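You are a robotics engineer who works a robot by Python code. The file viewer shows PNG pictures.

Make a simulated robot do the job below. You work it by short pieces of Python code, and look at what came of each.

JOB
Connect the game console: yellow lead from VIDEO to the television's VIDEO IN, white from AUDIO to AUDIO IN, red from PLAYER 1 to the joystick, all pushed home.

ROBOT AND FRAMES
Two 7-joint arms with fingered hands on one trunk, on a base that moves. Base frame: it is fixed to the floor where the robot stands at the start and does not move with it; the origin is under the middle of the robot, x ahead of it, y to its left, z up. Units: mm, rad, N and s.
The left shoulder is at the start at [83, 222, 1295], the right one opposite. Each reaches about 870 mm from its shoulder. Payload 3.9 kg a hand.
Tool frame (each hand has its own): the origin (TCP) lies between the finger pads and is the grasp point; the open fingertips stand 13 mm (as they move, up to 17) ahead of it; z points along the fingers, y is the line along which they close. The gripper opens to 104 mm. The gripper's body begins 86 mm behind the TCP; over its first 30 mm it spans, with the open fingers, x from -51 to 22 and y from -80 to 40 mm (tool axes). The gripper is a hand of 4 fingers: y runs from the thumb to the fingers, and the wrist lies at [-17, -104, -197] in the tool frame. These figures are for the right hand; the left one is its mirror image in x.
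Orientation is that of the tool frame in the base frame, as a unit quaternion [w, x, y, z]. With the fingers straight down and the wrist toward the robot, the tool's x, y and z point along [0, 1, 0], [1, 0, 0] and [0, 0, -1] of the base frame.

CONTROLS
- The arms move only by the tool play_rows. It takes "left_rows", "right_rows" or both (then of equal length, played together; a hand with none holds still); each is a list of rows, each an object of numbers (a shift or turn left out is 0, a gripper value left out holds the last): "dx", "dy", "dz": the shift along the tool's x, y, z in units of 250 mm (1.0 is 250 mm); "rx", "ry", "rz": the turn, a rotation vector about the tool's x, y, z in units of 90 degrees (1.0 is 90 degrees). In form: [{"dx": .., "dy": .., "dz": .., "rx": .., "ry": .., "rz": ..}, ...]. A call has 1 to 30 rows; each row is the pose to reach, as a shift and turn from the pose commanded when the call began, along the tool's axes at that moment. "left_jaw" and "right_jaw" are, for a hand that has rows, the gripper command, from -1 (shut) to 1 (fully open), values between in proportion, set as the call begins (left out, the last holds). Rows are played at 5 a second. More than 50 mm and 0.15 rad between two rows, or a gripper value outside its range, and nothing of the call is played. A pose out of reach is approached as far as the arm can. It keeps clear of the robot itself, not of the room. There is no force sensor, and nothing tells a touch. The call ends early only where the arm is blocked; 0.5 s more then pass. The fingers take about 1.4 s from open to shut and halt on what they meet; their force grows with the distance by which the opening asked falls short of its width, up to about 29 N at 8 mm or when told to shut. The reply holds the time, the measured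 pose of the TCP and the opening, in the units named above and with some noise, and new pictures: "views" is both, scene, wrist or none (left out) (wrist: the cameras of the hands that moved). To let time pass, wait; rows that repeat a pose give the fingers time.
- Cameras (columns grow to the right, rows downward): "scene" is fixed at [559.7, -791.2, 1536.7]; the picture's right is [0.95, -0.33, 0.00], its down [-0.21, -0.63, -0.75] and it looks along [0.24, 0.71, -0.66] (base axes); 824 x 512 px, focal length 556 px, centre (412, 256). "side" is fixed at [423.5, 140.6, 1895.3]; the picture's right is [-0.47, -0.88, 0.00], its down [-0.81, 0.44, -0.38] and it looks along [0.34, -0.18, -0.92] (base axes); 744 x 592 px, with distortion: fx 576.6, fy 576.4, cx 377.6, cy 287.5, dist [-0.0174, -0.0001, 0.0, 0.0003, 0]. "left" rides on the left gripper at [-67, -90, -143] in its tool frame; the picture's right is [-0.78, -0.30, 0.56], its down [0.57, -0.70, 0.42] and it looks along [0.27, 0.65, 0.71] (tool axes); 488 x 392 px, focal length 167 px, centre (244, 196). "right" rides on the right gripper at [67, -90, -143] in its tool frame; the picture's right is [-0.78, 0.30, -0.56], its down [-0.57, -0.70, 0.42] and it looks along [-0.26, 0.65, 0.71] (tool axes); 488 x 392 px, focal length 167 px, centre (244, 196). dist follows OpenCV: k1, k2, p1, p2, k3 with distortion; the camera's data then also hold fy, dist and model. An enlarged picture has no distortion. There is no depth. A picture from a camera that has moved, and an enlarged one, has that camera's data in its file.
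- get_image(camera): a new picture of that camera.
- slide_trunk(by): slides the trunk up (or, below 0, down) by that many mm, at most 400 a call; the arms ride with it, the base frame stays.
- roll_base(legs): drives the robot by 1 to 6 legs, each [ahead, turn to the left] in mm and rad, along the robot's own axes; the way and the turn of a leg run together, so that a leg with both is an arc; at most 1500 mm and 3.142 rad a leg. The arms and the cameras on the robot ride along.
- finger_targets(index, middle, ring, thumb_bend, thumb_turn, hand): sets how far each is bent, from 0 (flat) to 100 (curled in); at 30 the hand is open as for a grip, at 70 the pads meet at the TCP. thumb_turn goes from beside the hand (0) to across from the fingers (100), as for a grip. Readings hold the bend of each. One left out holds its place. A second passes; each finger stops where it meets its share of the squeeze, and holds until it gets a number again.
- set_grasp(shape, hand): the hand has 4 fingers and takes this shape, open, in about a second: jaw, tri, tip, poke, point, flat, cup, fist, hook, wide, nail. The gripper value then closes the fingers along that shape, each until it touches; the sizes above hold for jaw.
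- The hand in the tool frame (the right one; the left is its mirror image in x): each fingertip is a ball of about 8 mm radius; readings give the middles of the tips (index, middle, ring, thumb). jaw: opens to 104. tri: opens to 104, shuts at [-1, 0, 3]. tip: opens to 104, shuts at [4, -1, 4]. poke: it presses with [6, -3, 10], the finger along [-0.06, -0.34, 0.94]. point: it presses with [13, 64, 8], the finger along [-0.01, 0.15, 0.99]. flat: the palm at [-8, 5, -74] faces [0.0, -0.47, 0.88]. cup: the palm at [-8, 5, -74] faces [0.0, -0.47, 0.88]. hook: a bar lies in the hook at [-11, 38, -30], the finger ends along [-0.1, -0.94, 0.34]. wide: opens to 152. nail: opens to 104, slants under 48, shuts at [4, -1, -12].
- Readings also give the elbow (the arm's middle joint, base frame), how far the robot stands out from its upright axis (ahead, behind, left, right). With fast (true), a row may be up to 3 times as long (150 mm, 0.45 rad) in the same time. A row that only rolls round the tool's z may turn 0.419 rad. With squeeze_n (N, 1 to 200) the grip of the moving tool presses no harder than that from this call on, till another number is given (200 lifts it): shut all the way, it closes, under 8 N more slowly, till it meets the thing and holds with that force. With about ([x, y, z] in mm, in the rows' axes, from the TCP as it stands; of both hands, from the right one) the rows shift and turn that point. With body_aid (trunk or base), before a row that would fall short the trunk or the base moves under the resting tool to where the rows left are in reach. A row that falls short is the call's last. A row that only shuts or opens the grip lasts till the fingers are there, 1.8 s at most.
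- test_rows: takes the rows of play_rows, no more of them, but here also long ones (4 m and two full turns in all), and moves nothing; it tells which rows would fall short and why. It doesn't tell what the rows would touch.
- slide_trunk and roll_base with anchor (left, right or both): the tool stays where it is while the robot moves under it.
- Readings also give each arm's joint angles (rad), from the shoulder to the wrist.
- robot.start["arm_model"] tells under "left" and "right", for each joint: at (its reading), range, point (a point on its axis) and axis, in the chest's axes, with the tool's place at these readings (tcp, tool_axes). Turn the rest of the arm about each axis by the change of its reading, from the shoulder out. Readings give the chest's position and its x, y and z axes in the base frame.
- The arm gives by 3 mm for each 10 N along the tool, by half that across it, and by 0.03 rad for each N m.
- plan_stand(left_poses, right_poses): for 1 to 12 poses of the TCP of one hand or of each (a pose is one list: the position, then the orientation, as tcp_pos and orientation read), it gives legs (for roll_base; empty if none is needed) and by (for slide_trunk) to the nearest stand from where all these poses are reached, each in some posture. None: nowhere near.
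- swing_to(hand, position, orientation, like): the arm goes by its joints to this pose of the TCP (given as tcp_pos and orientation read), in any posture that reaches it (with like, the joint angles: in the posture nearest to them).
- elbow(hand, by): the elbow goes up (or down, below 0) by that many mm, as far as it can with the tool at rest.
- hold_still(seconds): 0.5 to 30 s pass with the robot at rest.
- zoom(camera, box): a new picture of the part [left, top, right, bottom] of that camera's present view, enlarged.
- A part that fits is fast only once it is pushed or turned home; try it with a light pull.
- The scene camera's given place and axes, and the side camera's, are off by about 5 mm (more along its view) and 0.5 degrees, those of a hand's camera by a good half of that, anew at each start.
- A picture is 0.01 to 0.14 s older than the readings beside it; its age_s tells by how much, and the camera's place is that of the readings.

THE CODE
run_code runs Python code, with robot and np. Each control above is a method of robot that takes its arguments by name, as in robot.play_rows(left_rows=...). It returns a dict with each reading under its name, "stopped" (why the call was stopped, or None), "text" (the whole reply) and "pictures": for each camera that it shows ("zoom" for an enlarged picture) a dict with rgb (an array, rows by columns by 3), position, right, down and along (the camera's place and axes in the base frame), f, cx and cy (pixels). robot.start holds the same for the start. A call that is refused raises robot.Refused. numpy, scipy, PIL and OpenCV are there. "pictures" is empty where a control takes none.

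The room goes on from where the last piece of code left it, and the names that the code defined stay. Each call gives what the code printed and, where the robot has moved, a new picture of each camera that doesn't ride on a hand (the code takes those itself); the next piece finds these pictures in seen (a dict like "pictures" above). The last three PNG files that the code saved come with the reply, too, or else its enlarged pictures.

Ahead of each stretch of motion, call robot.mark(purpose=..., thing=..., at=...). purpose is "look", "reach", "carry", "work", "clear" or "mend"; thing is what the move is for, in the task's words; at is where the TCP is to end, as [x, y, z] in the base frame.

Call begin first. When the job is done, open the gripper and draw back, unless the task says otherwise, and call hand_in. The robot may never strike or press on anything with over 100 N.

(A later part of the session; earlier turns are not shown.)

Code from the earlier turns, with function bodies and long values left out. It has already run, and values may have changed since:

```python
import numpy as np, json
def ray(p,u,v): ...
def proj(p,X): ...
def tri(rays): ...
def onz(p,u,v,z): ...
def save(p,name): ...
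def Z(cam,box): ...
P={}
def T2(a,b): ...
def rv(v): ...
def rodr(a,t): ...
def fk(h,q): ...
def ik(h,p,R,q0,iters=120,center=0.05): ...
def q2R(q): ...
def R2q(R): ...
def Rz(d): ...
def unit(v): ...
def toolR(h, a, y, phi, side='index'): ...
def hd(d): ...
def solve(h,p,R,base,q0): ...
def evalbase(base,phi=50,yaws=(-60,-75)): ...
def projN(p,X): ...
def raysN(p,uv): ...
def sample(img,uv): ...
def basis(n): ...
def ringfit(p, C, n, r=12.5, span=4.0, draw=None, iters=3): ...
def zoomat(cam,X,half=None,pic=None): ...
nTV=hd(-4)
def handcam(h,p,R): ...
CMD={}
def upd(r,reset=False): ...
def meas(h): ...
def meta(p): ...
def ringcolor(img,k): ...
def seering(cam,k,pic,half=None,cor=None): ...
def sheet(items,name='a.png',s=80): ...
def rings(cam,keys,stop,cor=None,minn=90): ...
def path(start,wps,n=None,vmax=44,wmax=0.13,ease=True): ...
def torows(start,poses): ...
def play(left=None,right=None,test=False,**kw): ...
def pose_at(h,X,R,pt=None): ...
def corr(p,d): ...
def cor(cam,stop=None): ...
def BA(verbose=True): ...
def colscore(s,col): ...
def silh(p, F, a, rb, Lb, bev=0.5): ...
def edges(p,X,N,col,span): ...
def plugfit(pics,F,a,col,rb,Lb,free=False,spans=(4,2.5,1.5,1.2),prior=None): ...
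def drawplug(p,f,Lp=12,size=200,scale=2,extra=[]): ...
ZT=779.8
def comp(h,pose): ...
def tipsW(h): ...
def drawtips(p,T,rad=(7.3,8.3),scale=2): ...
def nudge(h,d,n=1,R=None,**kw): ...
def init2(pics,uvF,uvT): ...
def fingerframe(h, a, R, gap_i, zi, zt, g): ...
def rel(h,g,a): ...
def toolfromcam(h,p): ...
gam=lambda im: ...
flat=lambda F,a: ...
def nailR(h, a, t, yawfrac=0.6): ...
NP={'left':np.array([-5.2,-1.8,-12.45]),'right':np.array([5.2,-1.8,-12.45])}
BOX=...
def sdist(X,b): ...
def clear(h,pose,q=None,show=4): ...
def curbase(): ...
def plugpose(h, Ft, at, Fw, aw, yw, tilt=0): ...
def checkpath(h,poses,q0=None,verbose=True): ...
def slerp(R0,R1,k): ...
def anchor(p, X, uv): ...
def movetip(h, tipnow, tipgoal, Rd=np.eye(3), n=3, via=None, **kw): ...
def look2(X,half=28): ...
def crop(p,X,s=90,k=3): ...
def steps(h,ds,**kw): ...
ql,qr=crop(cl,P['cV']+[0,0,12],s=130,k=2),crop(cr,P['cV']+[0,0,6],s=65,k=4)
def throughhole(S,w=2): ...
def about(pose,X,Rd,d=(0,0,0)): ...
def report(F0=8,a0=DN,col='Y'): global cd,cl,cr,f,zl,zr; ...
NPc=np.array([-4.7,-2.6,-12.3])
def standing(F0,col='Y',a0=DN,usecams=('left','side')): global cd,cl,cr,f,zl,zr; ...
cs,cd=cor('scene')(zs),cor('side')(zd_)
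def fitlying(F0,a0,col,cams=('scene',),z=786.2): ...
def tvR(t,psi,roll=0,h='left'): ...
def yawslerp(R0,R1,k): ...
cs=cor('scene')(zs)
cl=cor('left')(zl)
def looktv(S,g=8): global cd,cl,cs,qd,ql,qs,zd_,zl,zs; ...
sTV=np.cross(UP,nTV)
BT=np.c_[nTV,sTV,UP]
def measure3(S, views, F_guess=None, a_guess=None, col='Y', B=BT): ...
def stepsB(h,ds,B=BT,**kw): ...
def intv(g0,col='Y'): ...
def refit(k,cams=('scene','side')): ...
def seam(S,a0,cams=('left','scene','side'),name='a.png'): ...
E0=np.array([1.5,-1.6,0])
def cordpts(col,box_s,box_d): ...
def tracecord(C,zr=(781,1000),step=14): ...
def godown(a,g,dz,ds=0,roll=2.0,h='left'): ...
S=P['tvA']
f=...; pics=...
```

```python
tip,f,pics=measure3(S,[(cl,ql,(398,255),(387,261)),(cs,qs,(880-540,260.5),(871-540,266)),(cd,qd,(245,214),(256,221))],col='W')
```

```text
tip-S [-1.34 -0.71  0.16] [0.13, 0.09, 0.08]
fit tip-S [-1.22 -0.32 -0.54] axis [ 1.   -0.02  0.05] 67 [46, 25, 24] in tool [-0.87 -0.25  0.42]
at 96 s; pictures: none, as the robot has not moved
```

```python
r=stepsB('left',[[0.6,0.7,0],[2.5,0.7,0],[4.6,0.7,0]])
f=intv(11,'W')
```

```text
left t 96.9 rows 3 pos [848.9 -41.6 805.3] err [ 1.07 -1.84 -0.3 ] rot err [-0.    0.23  0.13] w 6.3 q [0.098, 0.021, -0.443, 1.452, -0.497, -1.731, 2.737]
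F-S [-11.14   0.67  -1.01] axis [ 0.99 -0.07  0.1 ] 51 [44, 29, 23] | tool [-20.34  -8.81  -0.9 ] [-0.87 -0.31  0.37] | pinch [-31.58   1.67   1.56] [-31.21   2.91   1.27] cam gap 16.9327875216989
at 97 s; pictures: scene, side, a.png, b.png
```

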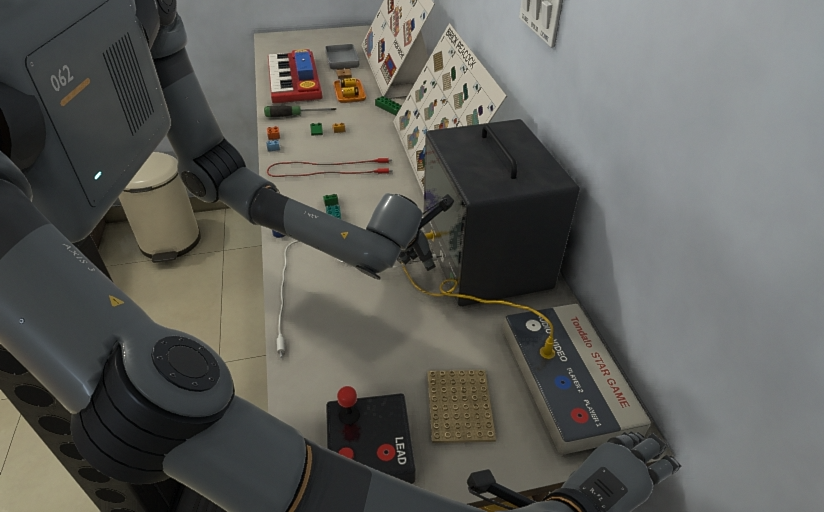

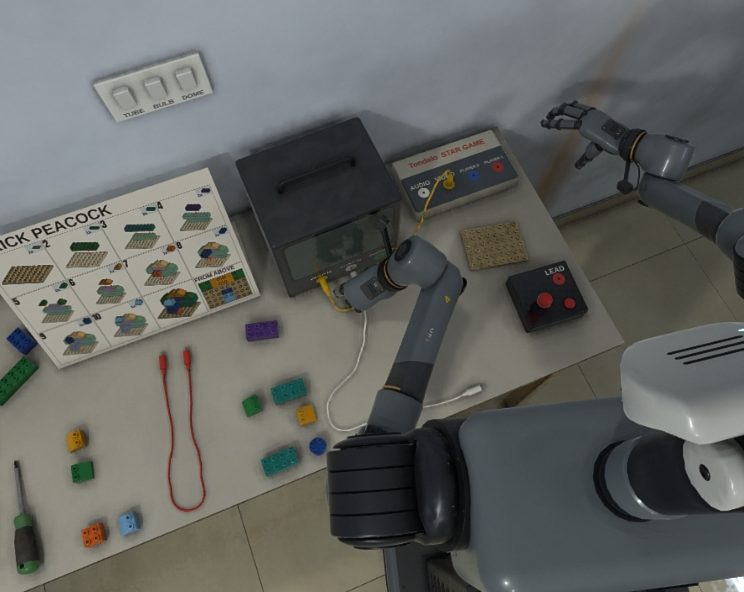

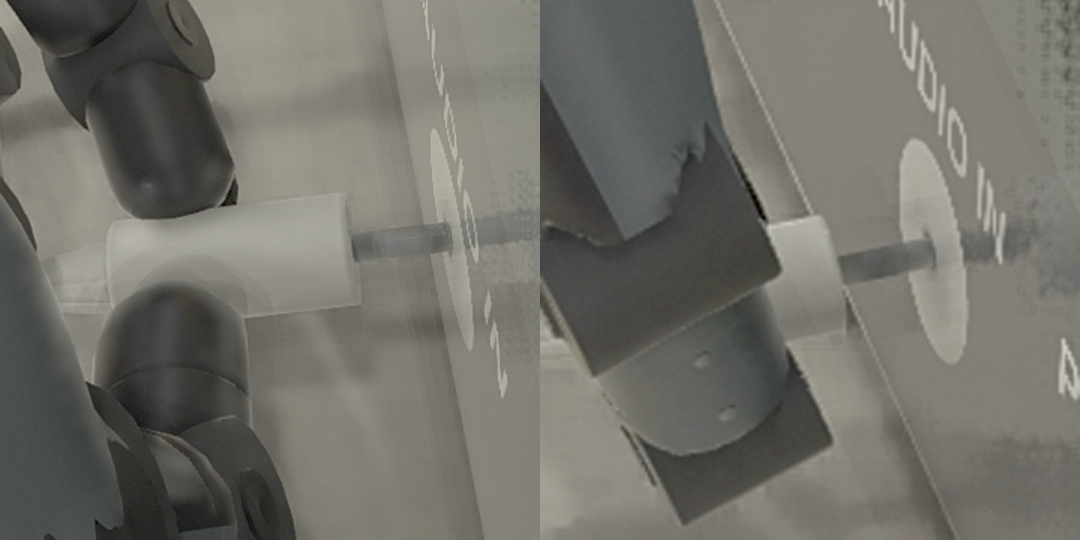

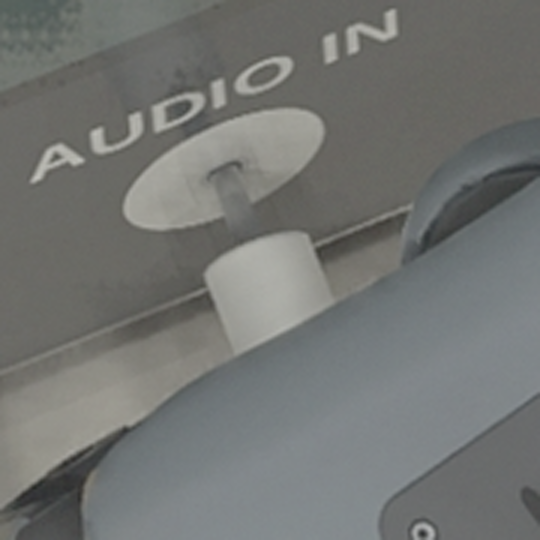

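```python
axT=-sTV
c=CMD['left']; Xc=c[0]+c[1]@np.array([-2,-2.6,-7])
r=play(left=[about(c,Xc,rv(axT*np.radians(1.5)),BT@[0.6,-0.9,1.4]),about(c,Xc,rv(axT*np.radians(3)),BT@[1.2,-1.8,2.8])])
f=intv(10,'W')
```

```text
left t 97.6 rows 2 pos [850.3 -42.1 807.1] err [ 1.   -0.43 -1.35] rot err [0.27 0.15 0.18] w 6.4 q [0.084, 0.028, -0.461, 1.459, -0.531, -1.703, 2.773]
F-S [-10.44   0.34  -0.12] axis [ 1.   -0.06 -0.01] 59 [33, 24, 26] | tool [-18.24  -7.61   2.09] [-0.81 -0.27  0.52] | pinch [-30.87   1.2    3.29] [-30.09   2.28   4.96] cam gap 23.964778039825756
at 98 s; pictures: scene, side, a.png, b.png
```

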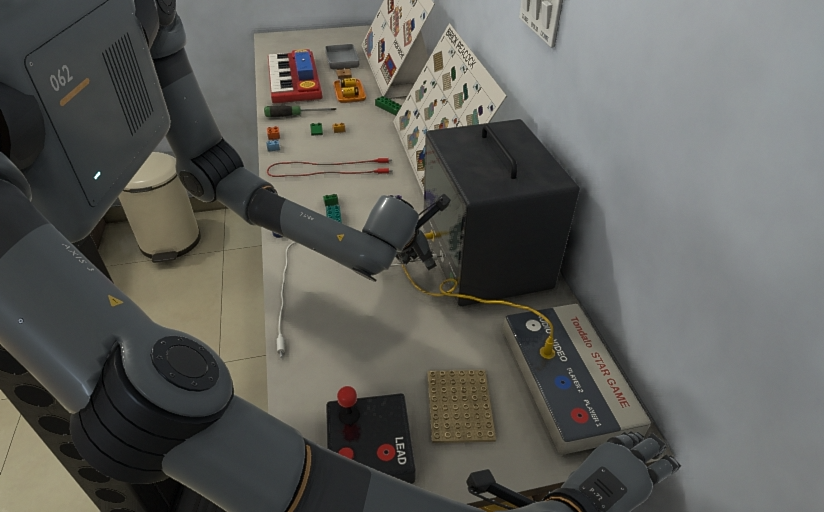

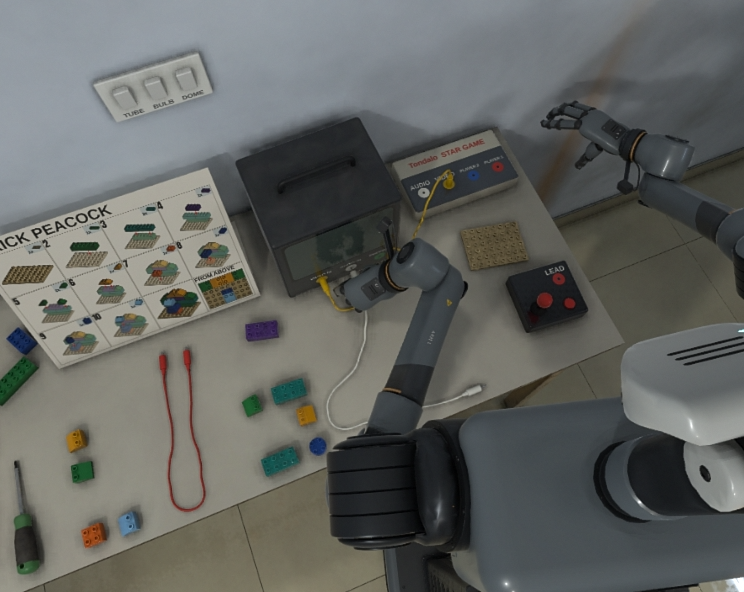

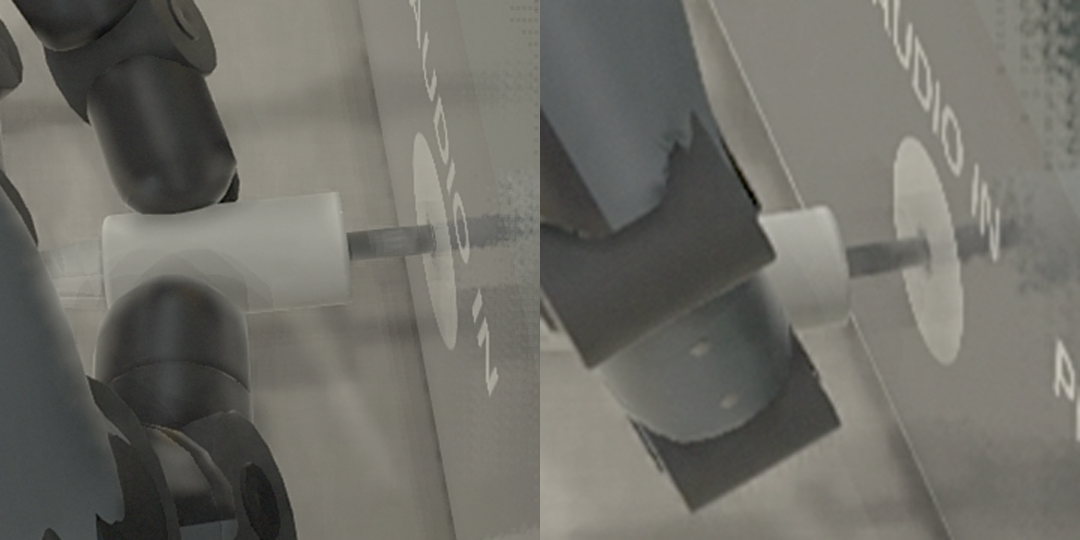

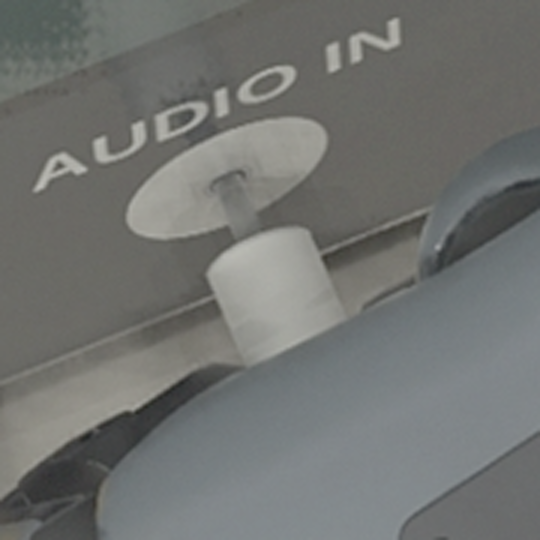

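```python
c=CMD['left']; Xc=c[0]+c[1]@np.array([-2,-2.6,-7])
rows=[about(c,Xc,np.eye(3),BT@[0.2,-0.8,0])]+[about(c,Xc,rv(axT*np.radians(2*k)),BT@[9*k,-0.8-1.8*k,-0.3*k]) for k in (0.1,0.4,0.7,1)]
r=play(left=rows,left_jaw=-1,squeeze_n=22)
f=intv(5,'W')
```

```text
left t 98.8 rows 5 pos [856.9 -44.8 807.7] err [-1.45  0.11 -0.5 ] rot err [0.18 0.22 0.42] w 4.2 q [0.096, 0.026, -0.464, 1.431, -0.545, -1.679, 2.805]
F-S [-6.21 -0.14 -0.48] axis [ 1.   -0.04  0.03] 71 [38, 25, 25] | tool [-17.16  -6.26   0.93] [-0.82 -0.26  0.51] | pinch [-24.54  -1.02   3.83] [-24.23   0.6    3.8 ] cam gap 23.046287154771413
at 99 s; pictures: scene, side, a.png, b.png
```

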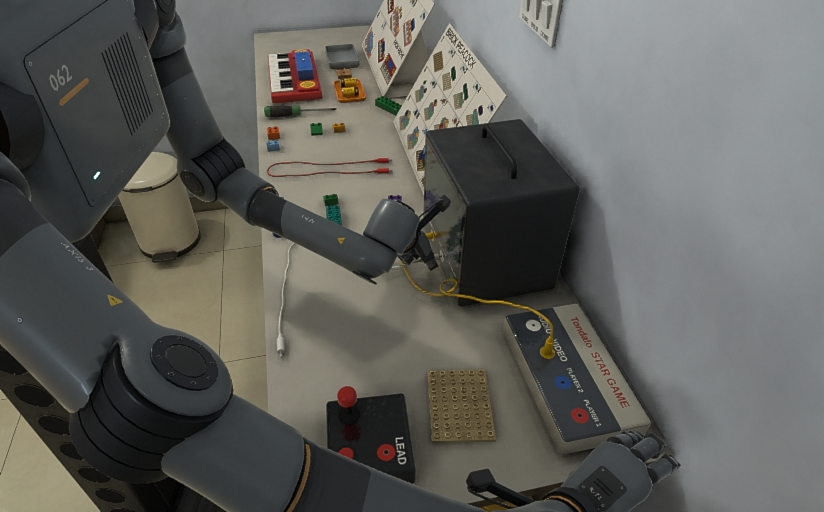

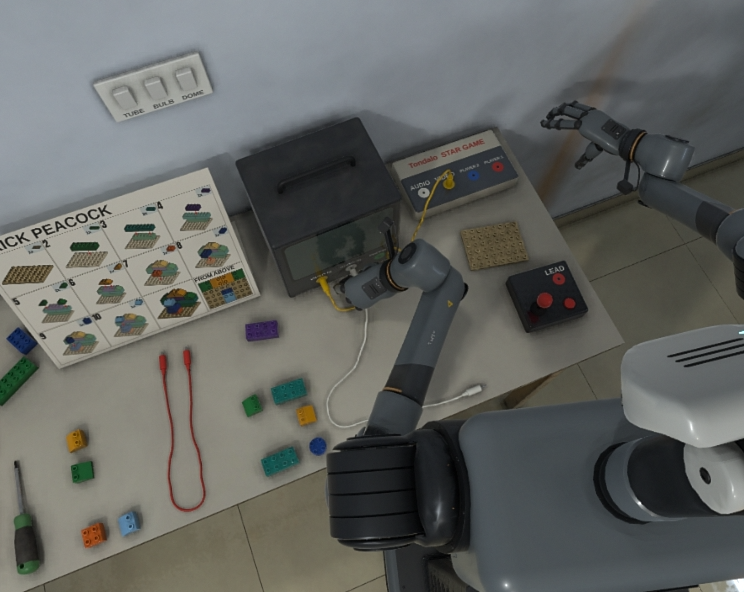

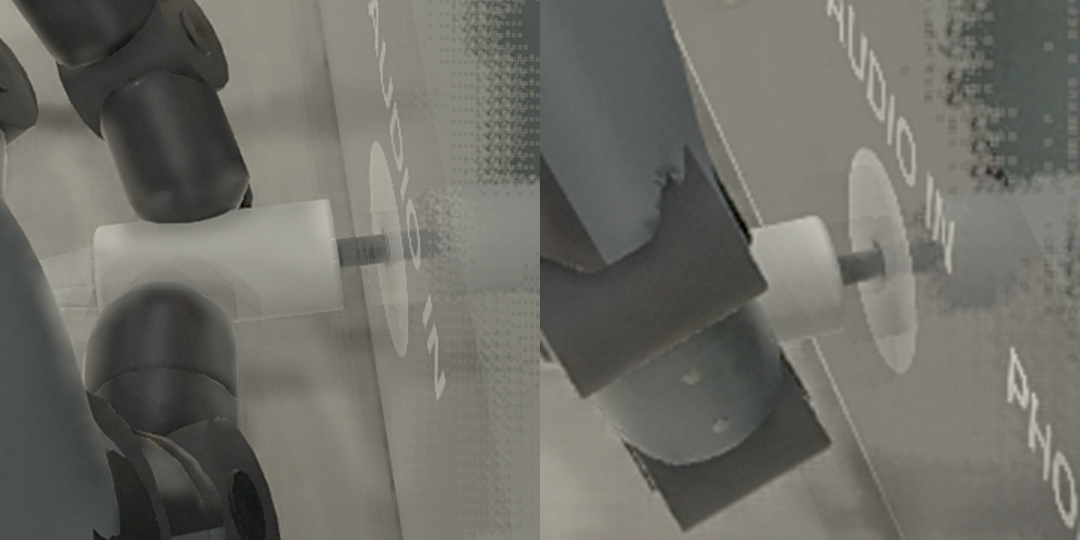

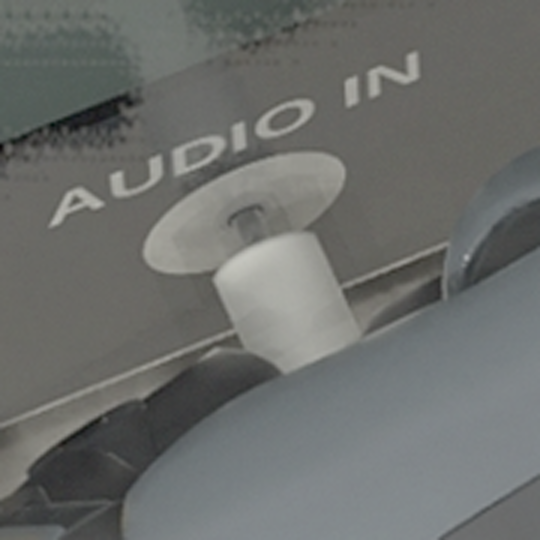

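```python
c=CMD['left']; Xc=c[0]+c[1]@np.array([-2,-2.6,-7])
rows=[about(c,Xc,rv(axT*np.radians(2*k)),BT@[11*k,-1.6*k,0.2*k]) for k in (0.33,0.66,1)]
r=play(left=rows)
f=intv(2,'W'); seam(S,nTV,name='c.png')
```

```text
left t 99.8 rows 3 pos [866.4 -44.9 809.6] err [-3.07  2.39  1.14] rot err [0.22 0.28 0.21] w 3.6 q [0.108, 0.033, -0.464, 1.414, -0.557, -1.649, 2.826]
F-S [-0.83  0.01 -0.36] axis [ 0.99 -0.05 -0.12] 49 [36, 22, 23] | tool [-13.5   -5.66   0.29] [-0.72 -0.23  0.65] | pinch [-15.51  -0.46   5.65] [-15.56   1.27   4.79] cam gap 20.134468734389653
at 100 s; pictures: scene, side, a.png, b.png, c.png
```

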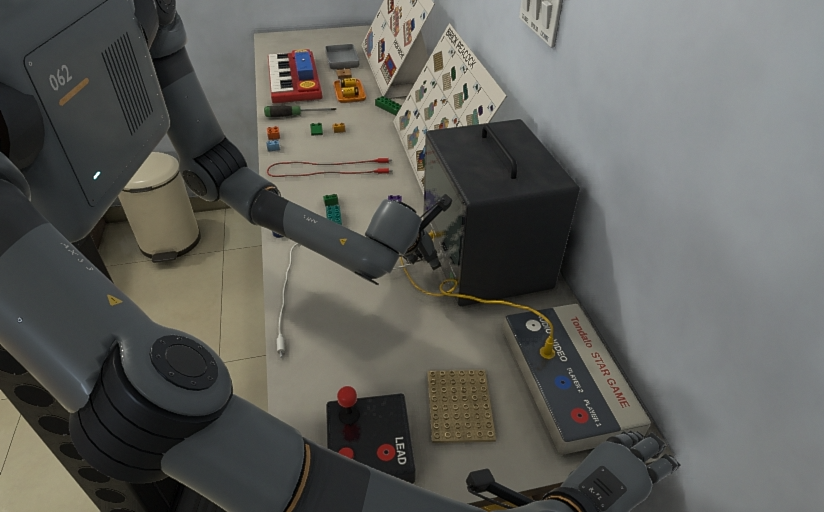

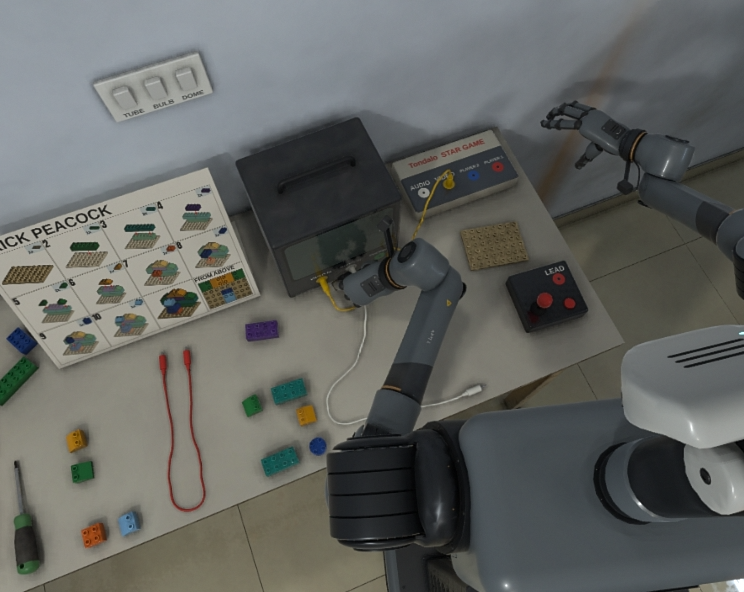

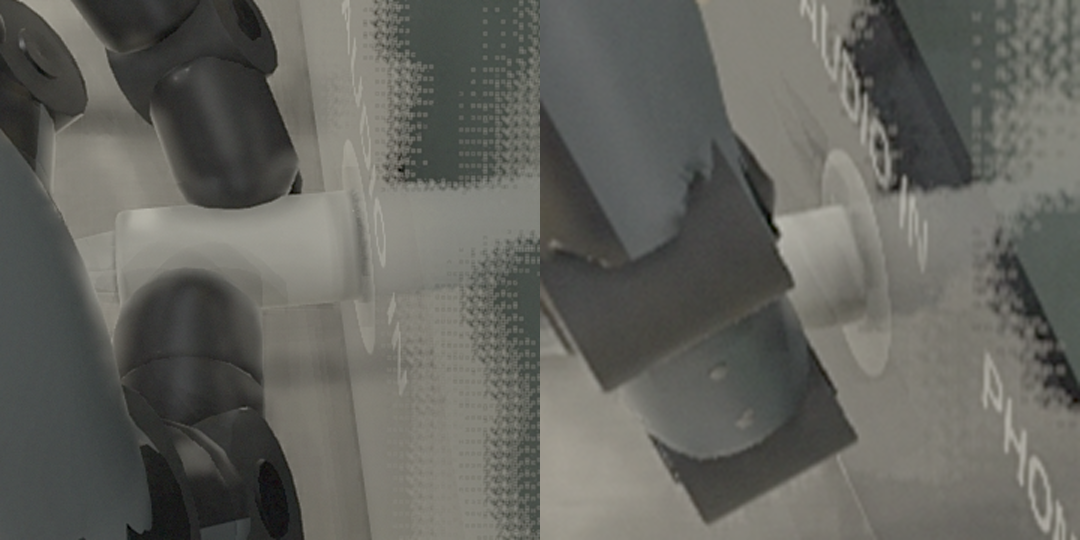

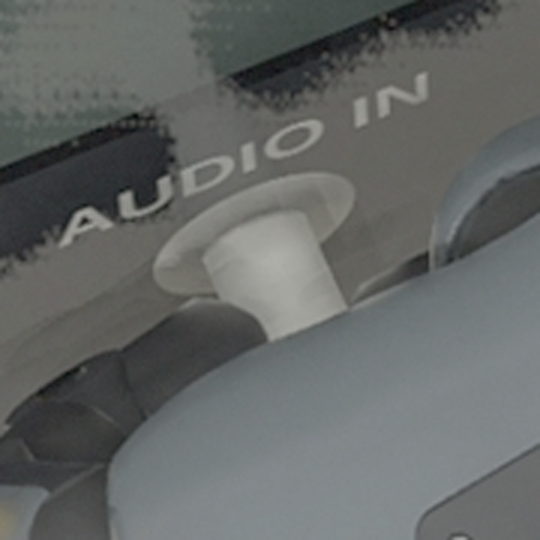

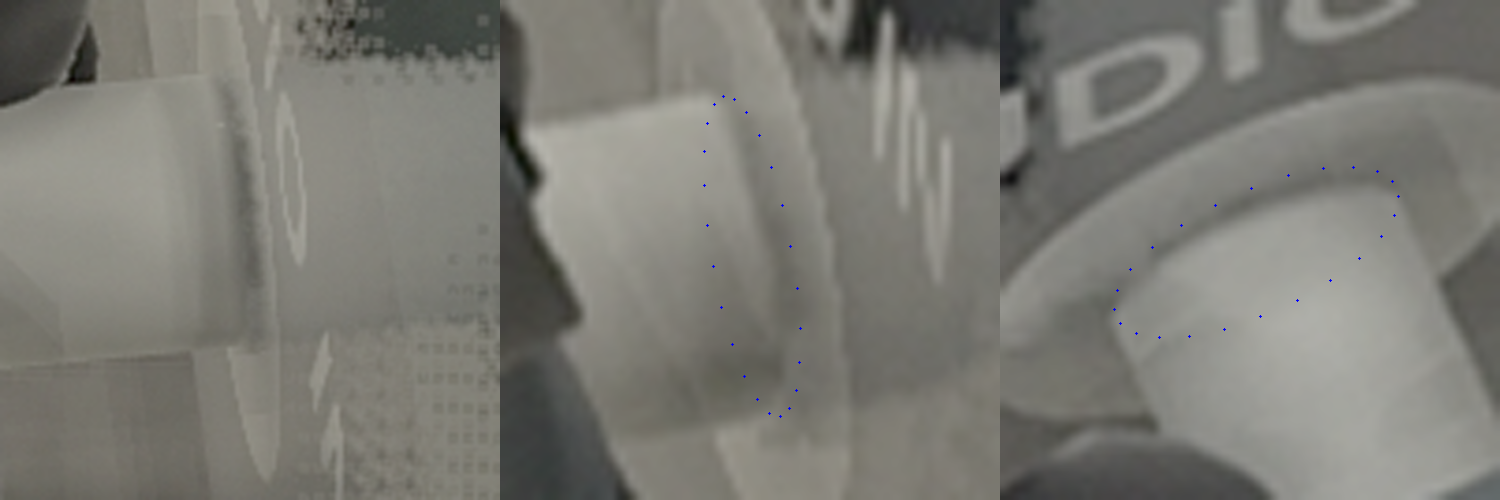

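```python
c=CMD['left']; Xc=c[0]+c[1]@np.array([-2,-2.6,-7])
rows=[about(c,Xc,rv(axT*np.radians(1*k)),BT@[4.5*k,-1.0*k,-1.3*k]) for k in (0.5,1)]
r=play(left=rows)
f=intv(1,'W'); seam(S,nTV,name='c.png')
```

```text
left t 100.4 rows 2 pos [867.3 -46.1 809.7] err [-6.72  2.51  2.5 ] rot err [0.28 0.33 0.55] w 4.0 q [0.112, 0.035, -0.464, 1.401, -0.56, -1.635, 2.841]
F-S [0.57 0.1  0.49] axis [ 0.97 -0.12  0.23] 52 [46, 25, 23] | tool [-13.46  -4.21  -0.59] [-0.86 -0.36  0.37] | pinch [-14.74  -1.62   5.71] [-13.42  -0.1    5.02] cam gap 20.724487659836363
at 100 s; pictures: scene, side, a.png, b.png, c.png
```

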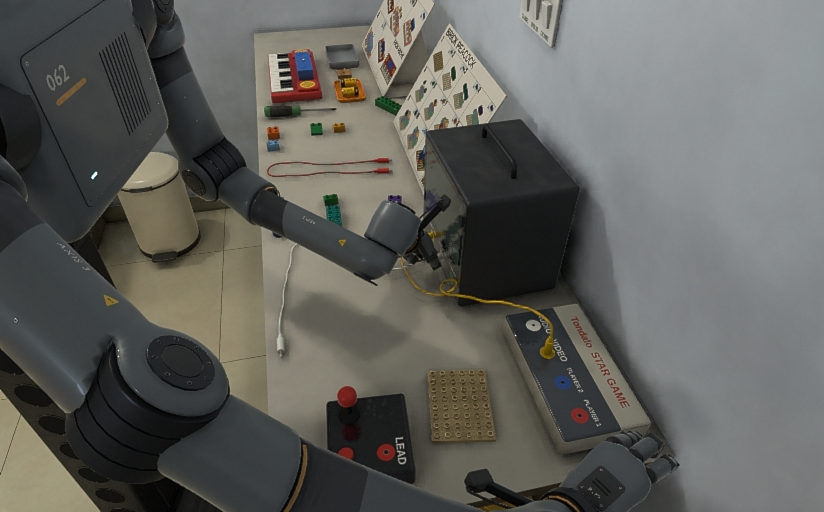

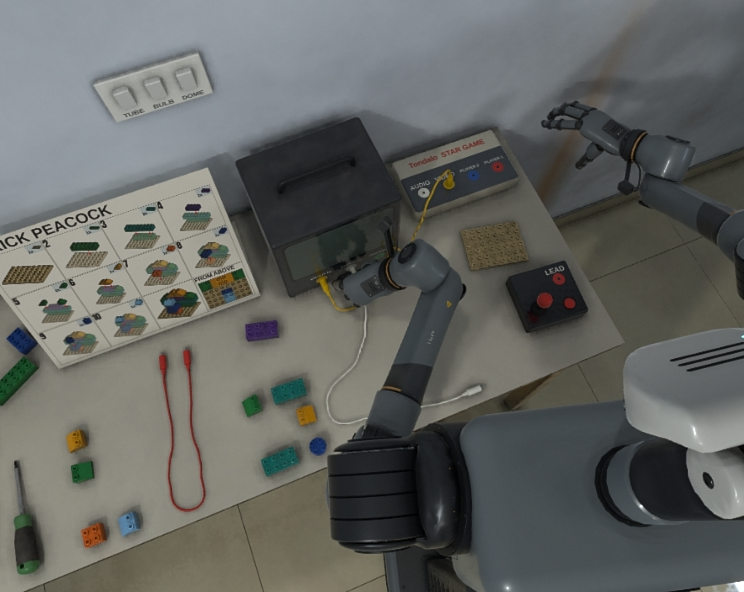

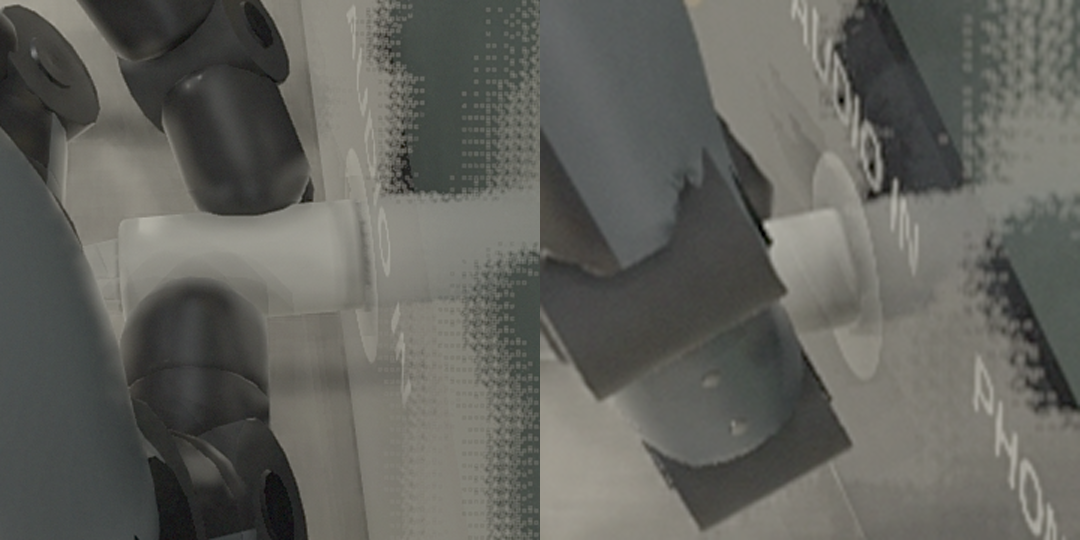

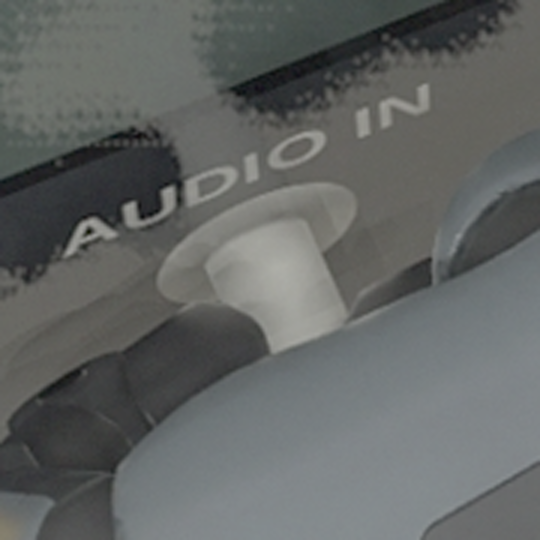

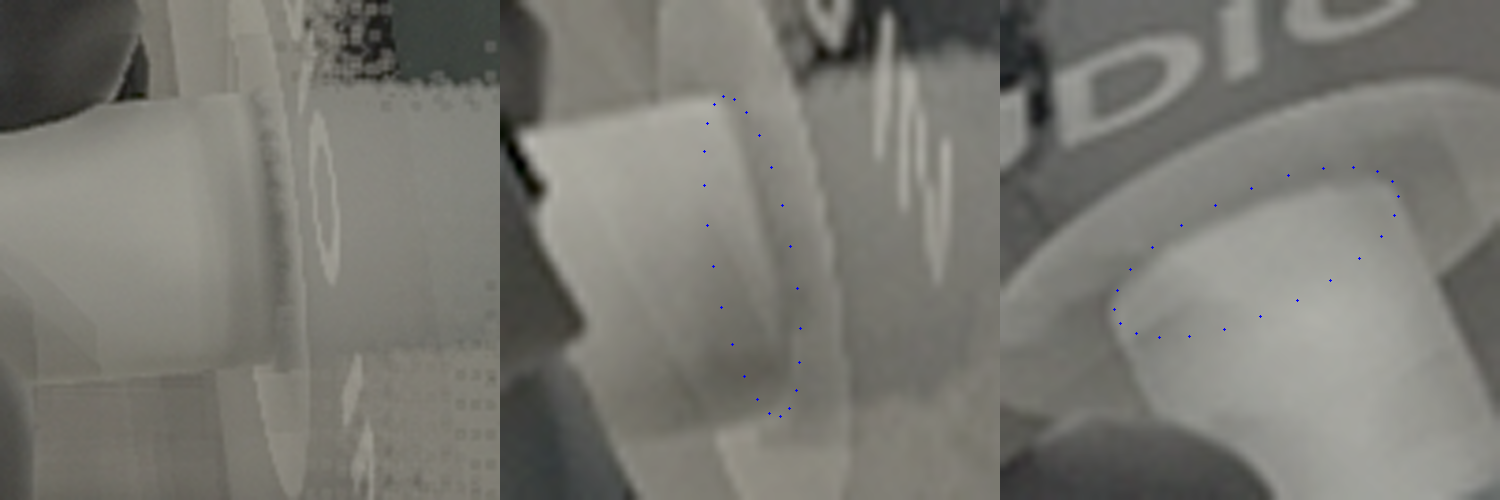

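```python
seam(P['tvV'],nTV,cams=('left','side','scene'),name='a.png')
z=zoomat('left',S,half=30); im=z['rgb'].astype(float); 
q=crop(cor('left')(z),S,s=110,k=4); g=q['rgb'].astype(float).mean(2); lo,hi=np.percentile(g,[25,99.5]); save(np.dstack([np.clip((g-lo)/(hi-lo)*255,0,255).astype(np.uint8)]*3),'b.png')
```

```text
at 100 s; pictures: a.png, b.png
```

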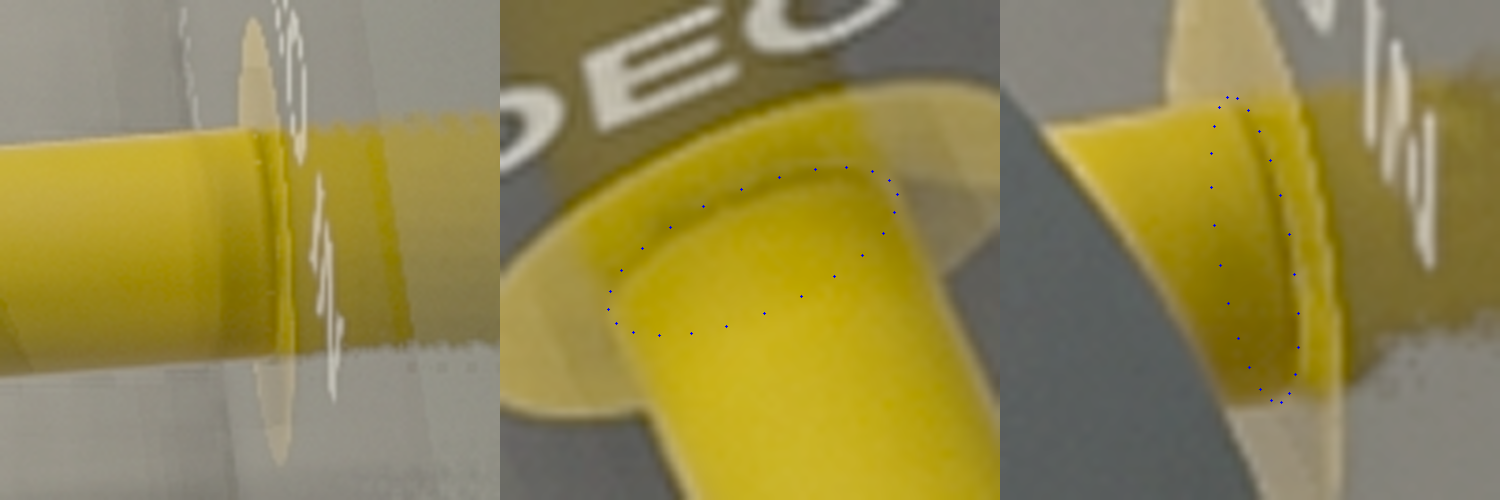

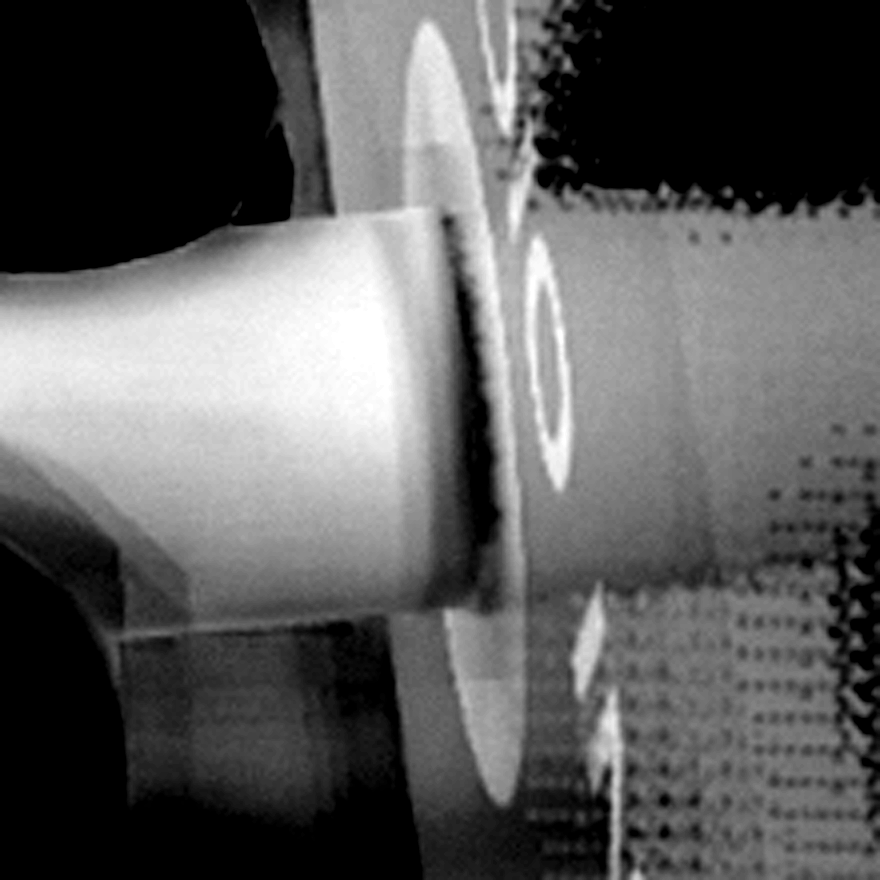

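```python
robot.mark(purpose='work',thing='light pull on the white plug in AUDIO IN',at=(CMD['left'][0]-nTV*13).tolist())
r=stepsB('left',[[-4,1.0,0.8],[-7,2,1.5],[-10,2,1.5],[-13,2,1.5]],left_jaw=-1,squeeze_n=3)
f=intv(1,'W'); seam(S,nTV,name='c.png')
```

```text
left t 101.6 rows 4 pos [863.  -45.6 810.8] err [1.81 0.11 2.1 ] rot err [0.05 0.12 0.14] w 3.2 q [0.086, 0.035, -0.471, 1.436, -0.578, -1.637, 2.838]
F-S [-0.61 -0.16  0.26] axis [1.   0.03 0.05] 68 [47, 24, 23] | tool [-16.5   -4.29   1.44] [-0.82 -0.19  0.54] | pinch [-19.12  -1.36   6.8 ] [-18.21  -0.95   4.76] cam gap 26.228846622942612
at 102 s; pictures: scene, side, a.png, b.png, c.png
```

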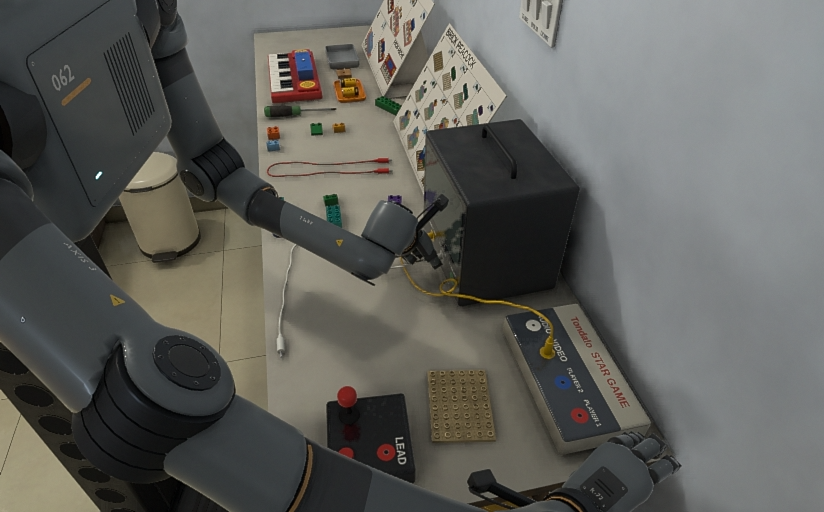

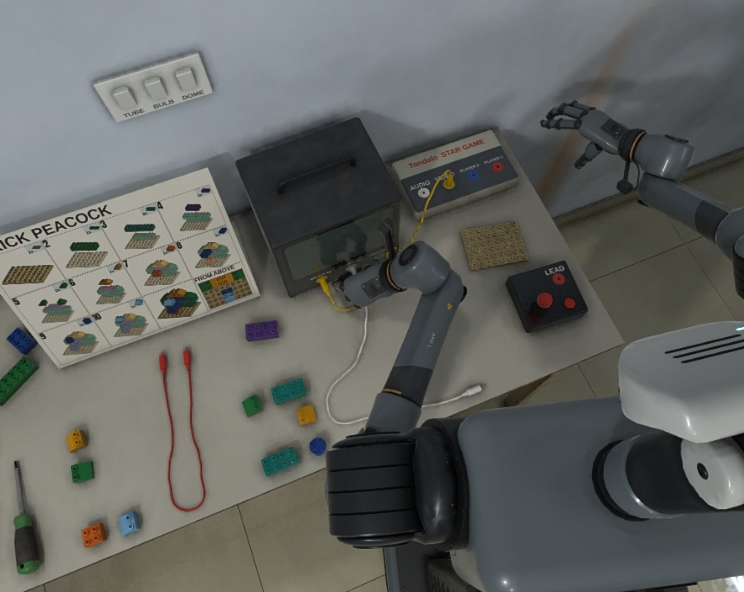

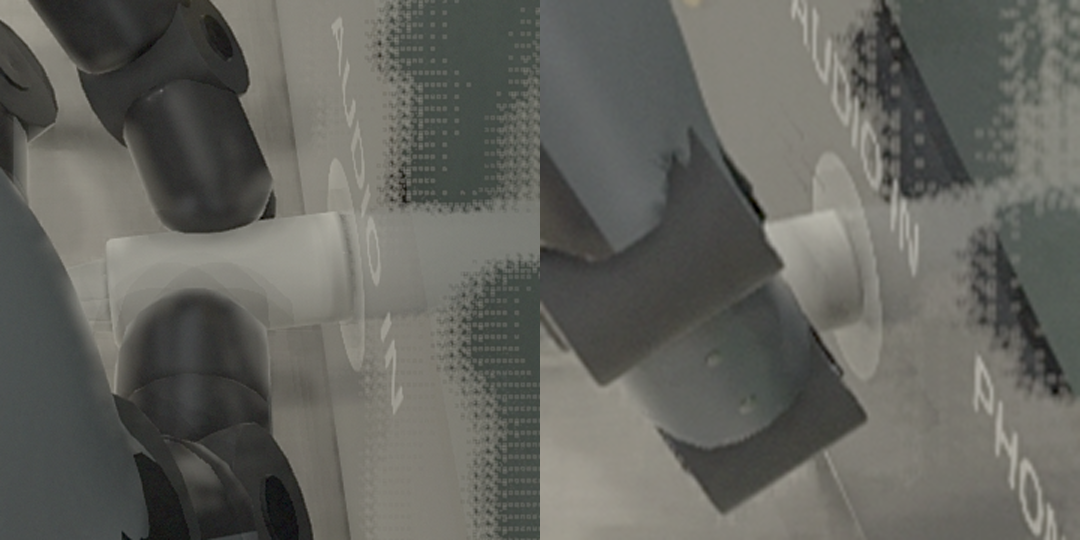

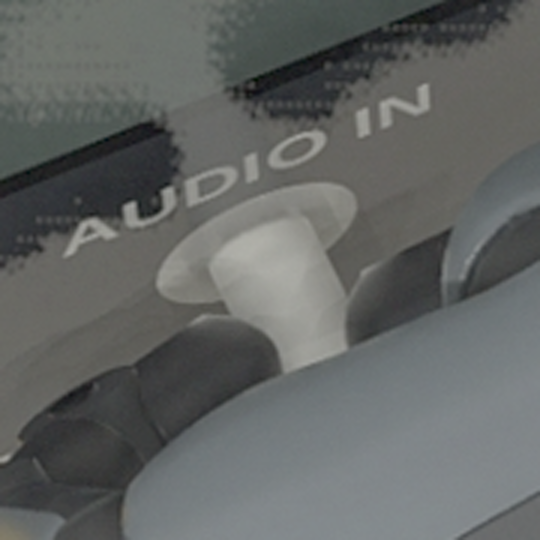

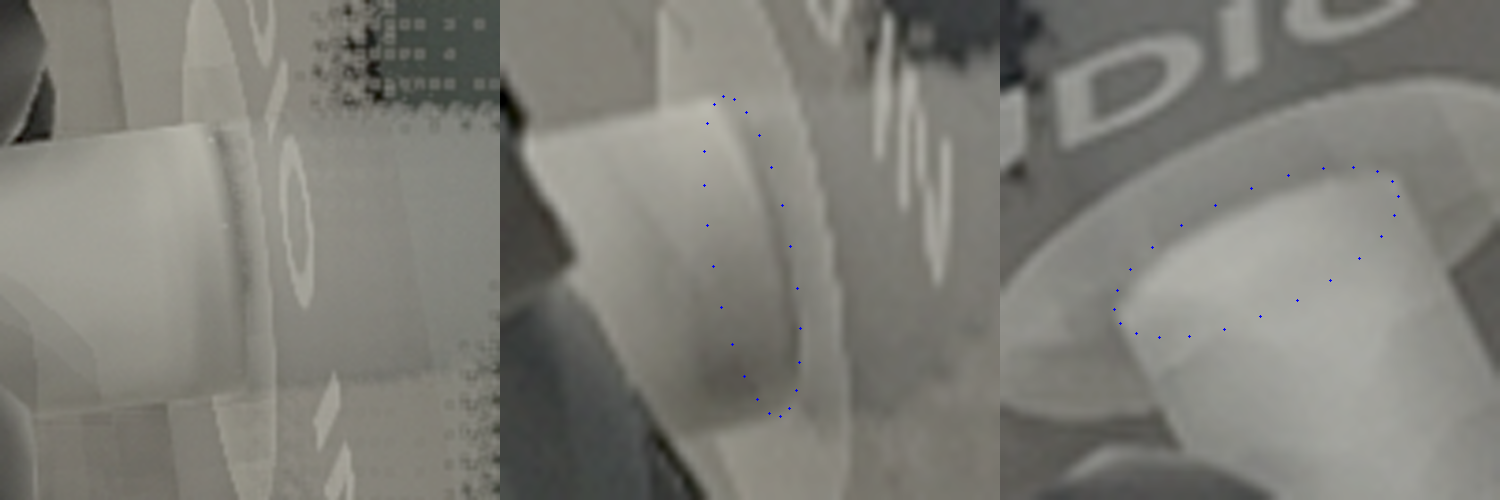

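```python
fW2,pics=fitlying([544.5,-156.4,786.2],hd(-96.6),'W',cams=('scene','side'))
save(np.hstack([drawplug(p,fW2,14,size=300,scale=2) for p in pics]),'a.png')
print(BOX); print(NP,NPc,E0 if 'E0' in globals() else None)
```

```text
plug [ 544.47 -156.5   786.22] -96.7 [49, 52] 95
{'table': ([780, 400], -5.6, [290, 930], [740, 779.8]), 'console': ([982, -357], -6, [70, 124], [779.8, 821.3]), 'tv': ([979, -41], -3.8, [100, 118], [779.8, 1018]), 'joy': ([642, -371], -11.5, [59, 64], [779.8, 820]), 'ball': ([622, -335], 0, [15, 15], [779.8, 882]), 'plate': ([np.float64(795.4089524693352), np.float64(-348.3964139054566)], np.float64(-16.839335785119253), [48, 64], [779.8, 790]), 'wall': ([1165, -300], -5.6, [90, 1500], [0, 2500])}
{'left': array([ -5.2 ,  -1.8 , -12.45]), 'right': array([  5.2 ,  -1.8 , -12.45])} [ -4.7  -2.6 -12.3] [ 1.5 -1.6  0. ]
at 102 s; pictures: a.png
```

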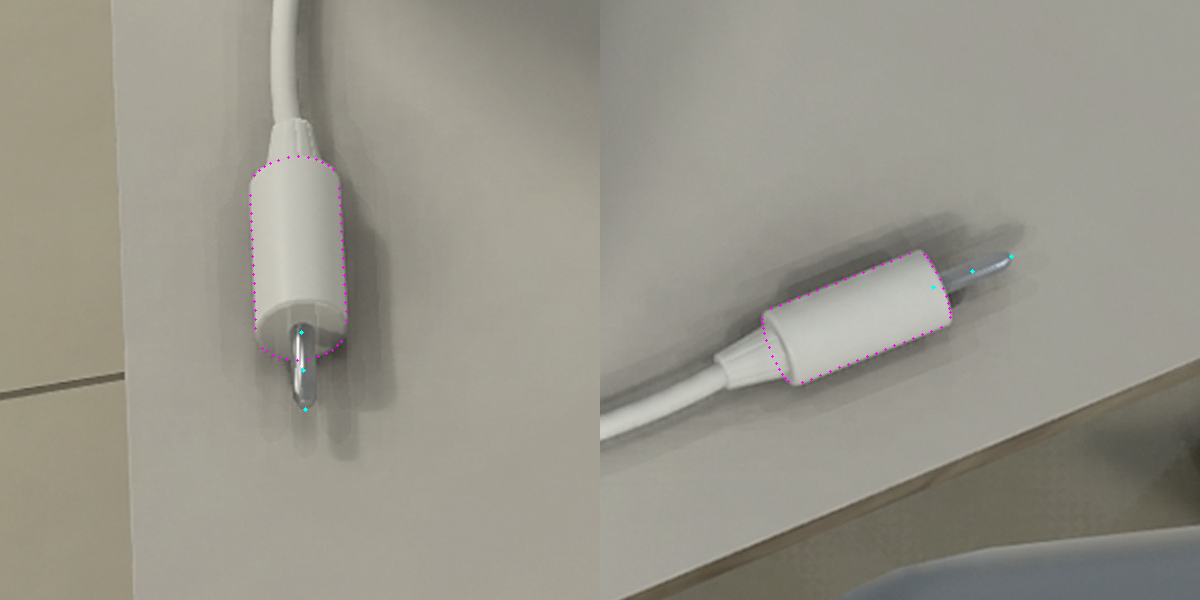

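```python
a=fW2['a'].copy(); a[2]=0; a=unit(a); g=fW2['F']-21*a
Rn=nailR('left',a,22)
fin=pose_at('left',[g[0],g[1],ZT+8.3],Rn,NP['left']); hov=(fin[0]-E0+[0,0,4.5],Rn)
c=CMD['left']
w1=(c[0]+BT@[-12,0,22],c[1]); w2=(c[0]+BT@[-60,-8,70],slerp(c[1],Rn,0.1))
w3=(hov[0]+[25,10,75],slerp(c[1],Rn,0.85)); w4=(hov[0]+[0,0,25],Rn)
ps=path(c,[w1,w2,w3,w4,hov]); print(len(ps))
checkpath('left',ps)
print(play(left=ps,test=True))
print(curbase())
```

```text
17
[850. -45. 829.] [-0.02 -0.19 -0.3   1.49 -0.85 -1.56  2.67] 0.0 [(18, 'thIP', 'tv'), (24, 'cam', 'tv')]
[831. -46. 855.] [-0.09 -0.19 -0.36  1.62 -0.87 -1.6   2.59] 0.0 [(38, 'thIP', 'tv'), (43, 'iDIP', 'tv')]
[806. -49. 878.] [-0.18 -0.17 -0.44  1.76 -0.9  -1.61  2.49] 0.0 [(64, 'iDIP', 'tv'), (67, 'thIP', 'tv')]
[782. -52. 879.] [-0.28 -0.13 -0.52  1.85 -0.91 -1.57  2.41] 0.0 [(83, 'iDIP', 'tv'), (93, 'iPIP', 'tv')]
[757. -58. 878.] [-0.37 -0.09 -0.59  1.92 -0.92 -1.52  2.35] 0.0 [(95, 'rPIP', 'table'), (100, 'iDIP', 'table')]
[731. -64. 877.] [-0.45 -0.04 -0.67  1.97 -0.94 -1.47  2.3 ] 0.0 [(95, 'rPIP', 'table'), (100, 'iDIP', 'table')]
[705. -73. 876.] [-0.52  0.02 -0.74  2.02 -0.96 -1.43  2.25] 0.0 [(94, 'rPIP', 'table'), (99, 'iDIP', 'table')]
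[679. -81. 874.] [-0.57  0.09 -0.8   2.06 -0.97 -1.39  2.22] 0.0 [(94, 'rPIP', 'table'), (98, 'iDIP', 'table')]
[653. -91. 871.] [-0.6   0.15 -0.87  2.08 -0.98 -1.35  2.18] 0.0 [(92, 'rPIP', 'table'), (95, 'iDIP', 'table')]
[ 630. -100.  868.] [-0.61  0.22 -0.92  2.1  -0.97 -1.32  2.15] 0.0 [(90, 'rPIP', 'table'), (92, 'iDIP', 'table')]
[ 609. -109.  864.] [-0.61  0.3  -0.98  2.12 -0.96 -1.29  2.1 ] 0.0 [(87, 'rPIP', 'table'), (89, 'iDIP', 'table')]
[ 590. -116.  860.] [-0.59  0.37 -1.02  2.13 -0.93 -1.26  2.05] 0.0 [(84, 'rPIP', 'table'), (85, 'iDIP', 'table')]
[ 575. -122.  855.] [-0.56  0.43 -1.06  2.15 -0.89 -1.22  1.97] 0.0 [(80, 'iDIP', 'table'), (81, 'rPIP', 'table')]
[ 561. -128.  846.] [-0.52  0.5  -1.1   2.15 -0.84 -1.17  1.9 ] 0.0 [(70, 'iDIP', 'table'), (72, 'rPIP', 'table')]
[ 550. -132.  825.] [-0.48  0.53 -1.12  2.1  -0.8  -1.11  1.87] 0.0 [(49, 'iDIP', 'table'), (52, 'rPIP', 'table')]
[ 546. -134.  803.] [-0.46  0.53 -1.12  2.04 -0.79 -1.06  1.89] 0.0 [(27, 'iDIP', 'table'), (30, 'rPIP', 'table')]
[ 546. -134.  779.] [-0.45  0.52 -1.11  1.95 -0.81 -1.    1.93] 0.0 [(3, 'iDIP', 'table'), (7, 'rPIP', 'table')]
every row is in reach
left fingertips at the last pose, as now bent (base frame): [[557.0, -139.0, 790.0], [547.0, -105.0, 826.0], [544.0, -85.0, 826.0], [535.0, -132.0, 792.0]]
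(300.0, -56.9, np.float64(-21.88865485391851), 1291.7)
at 102 s; pictures: scene, side
```

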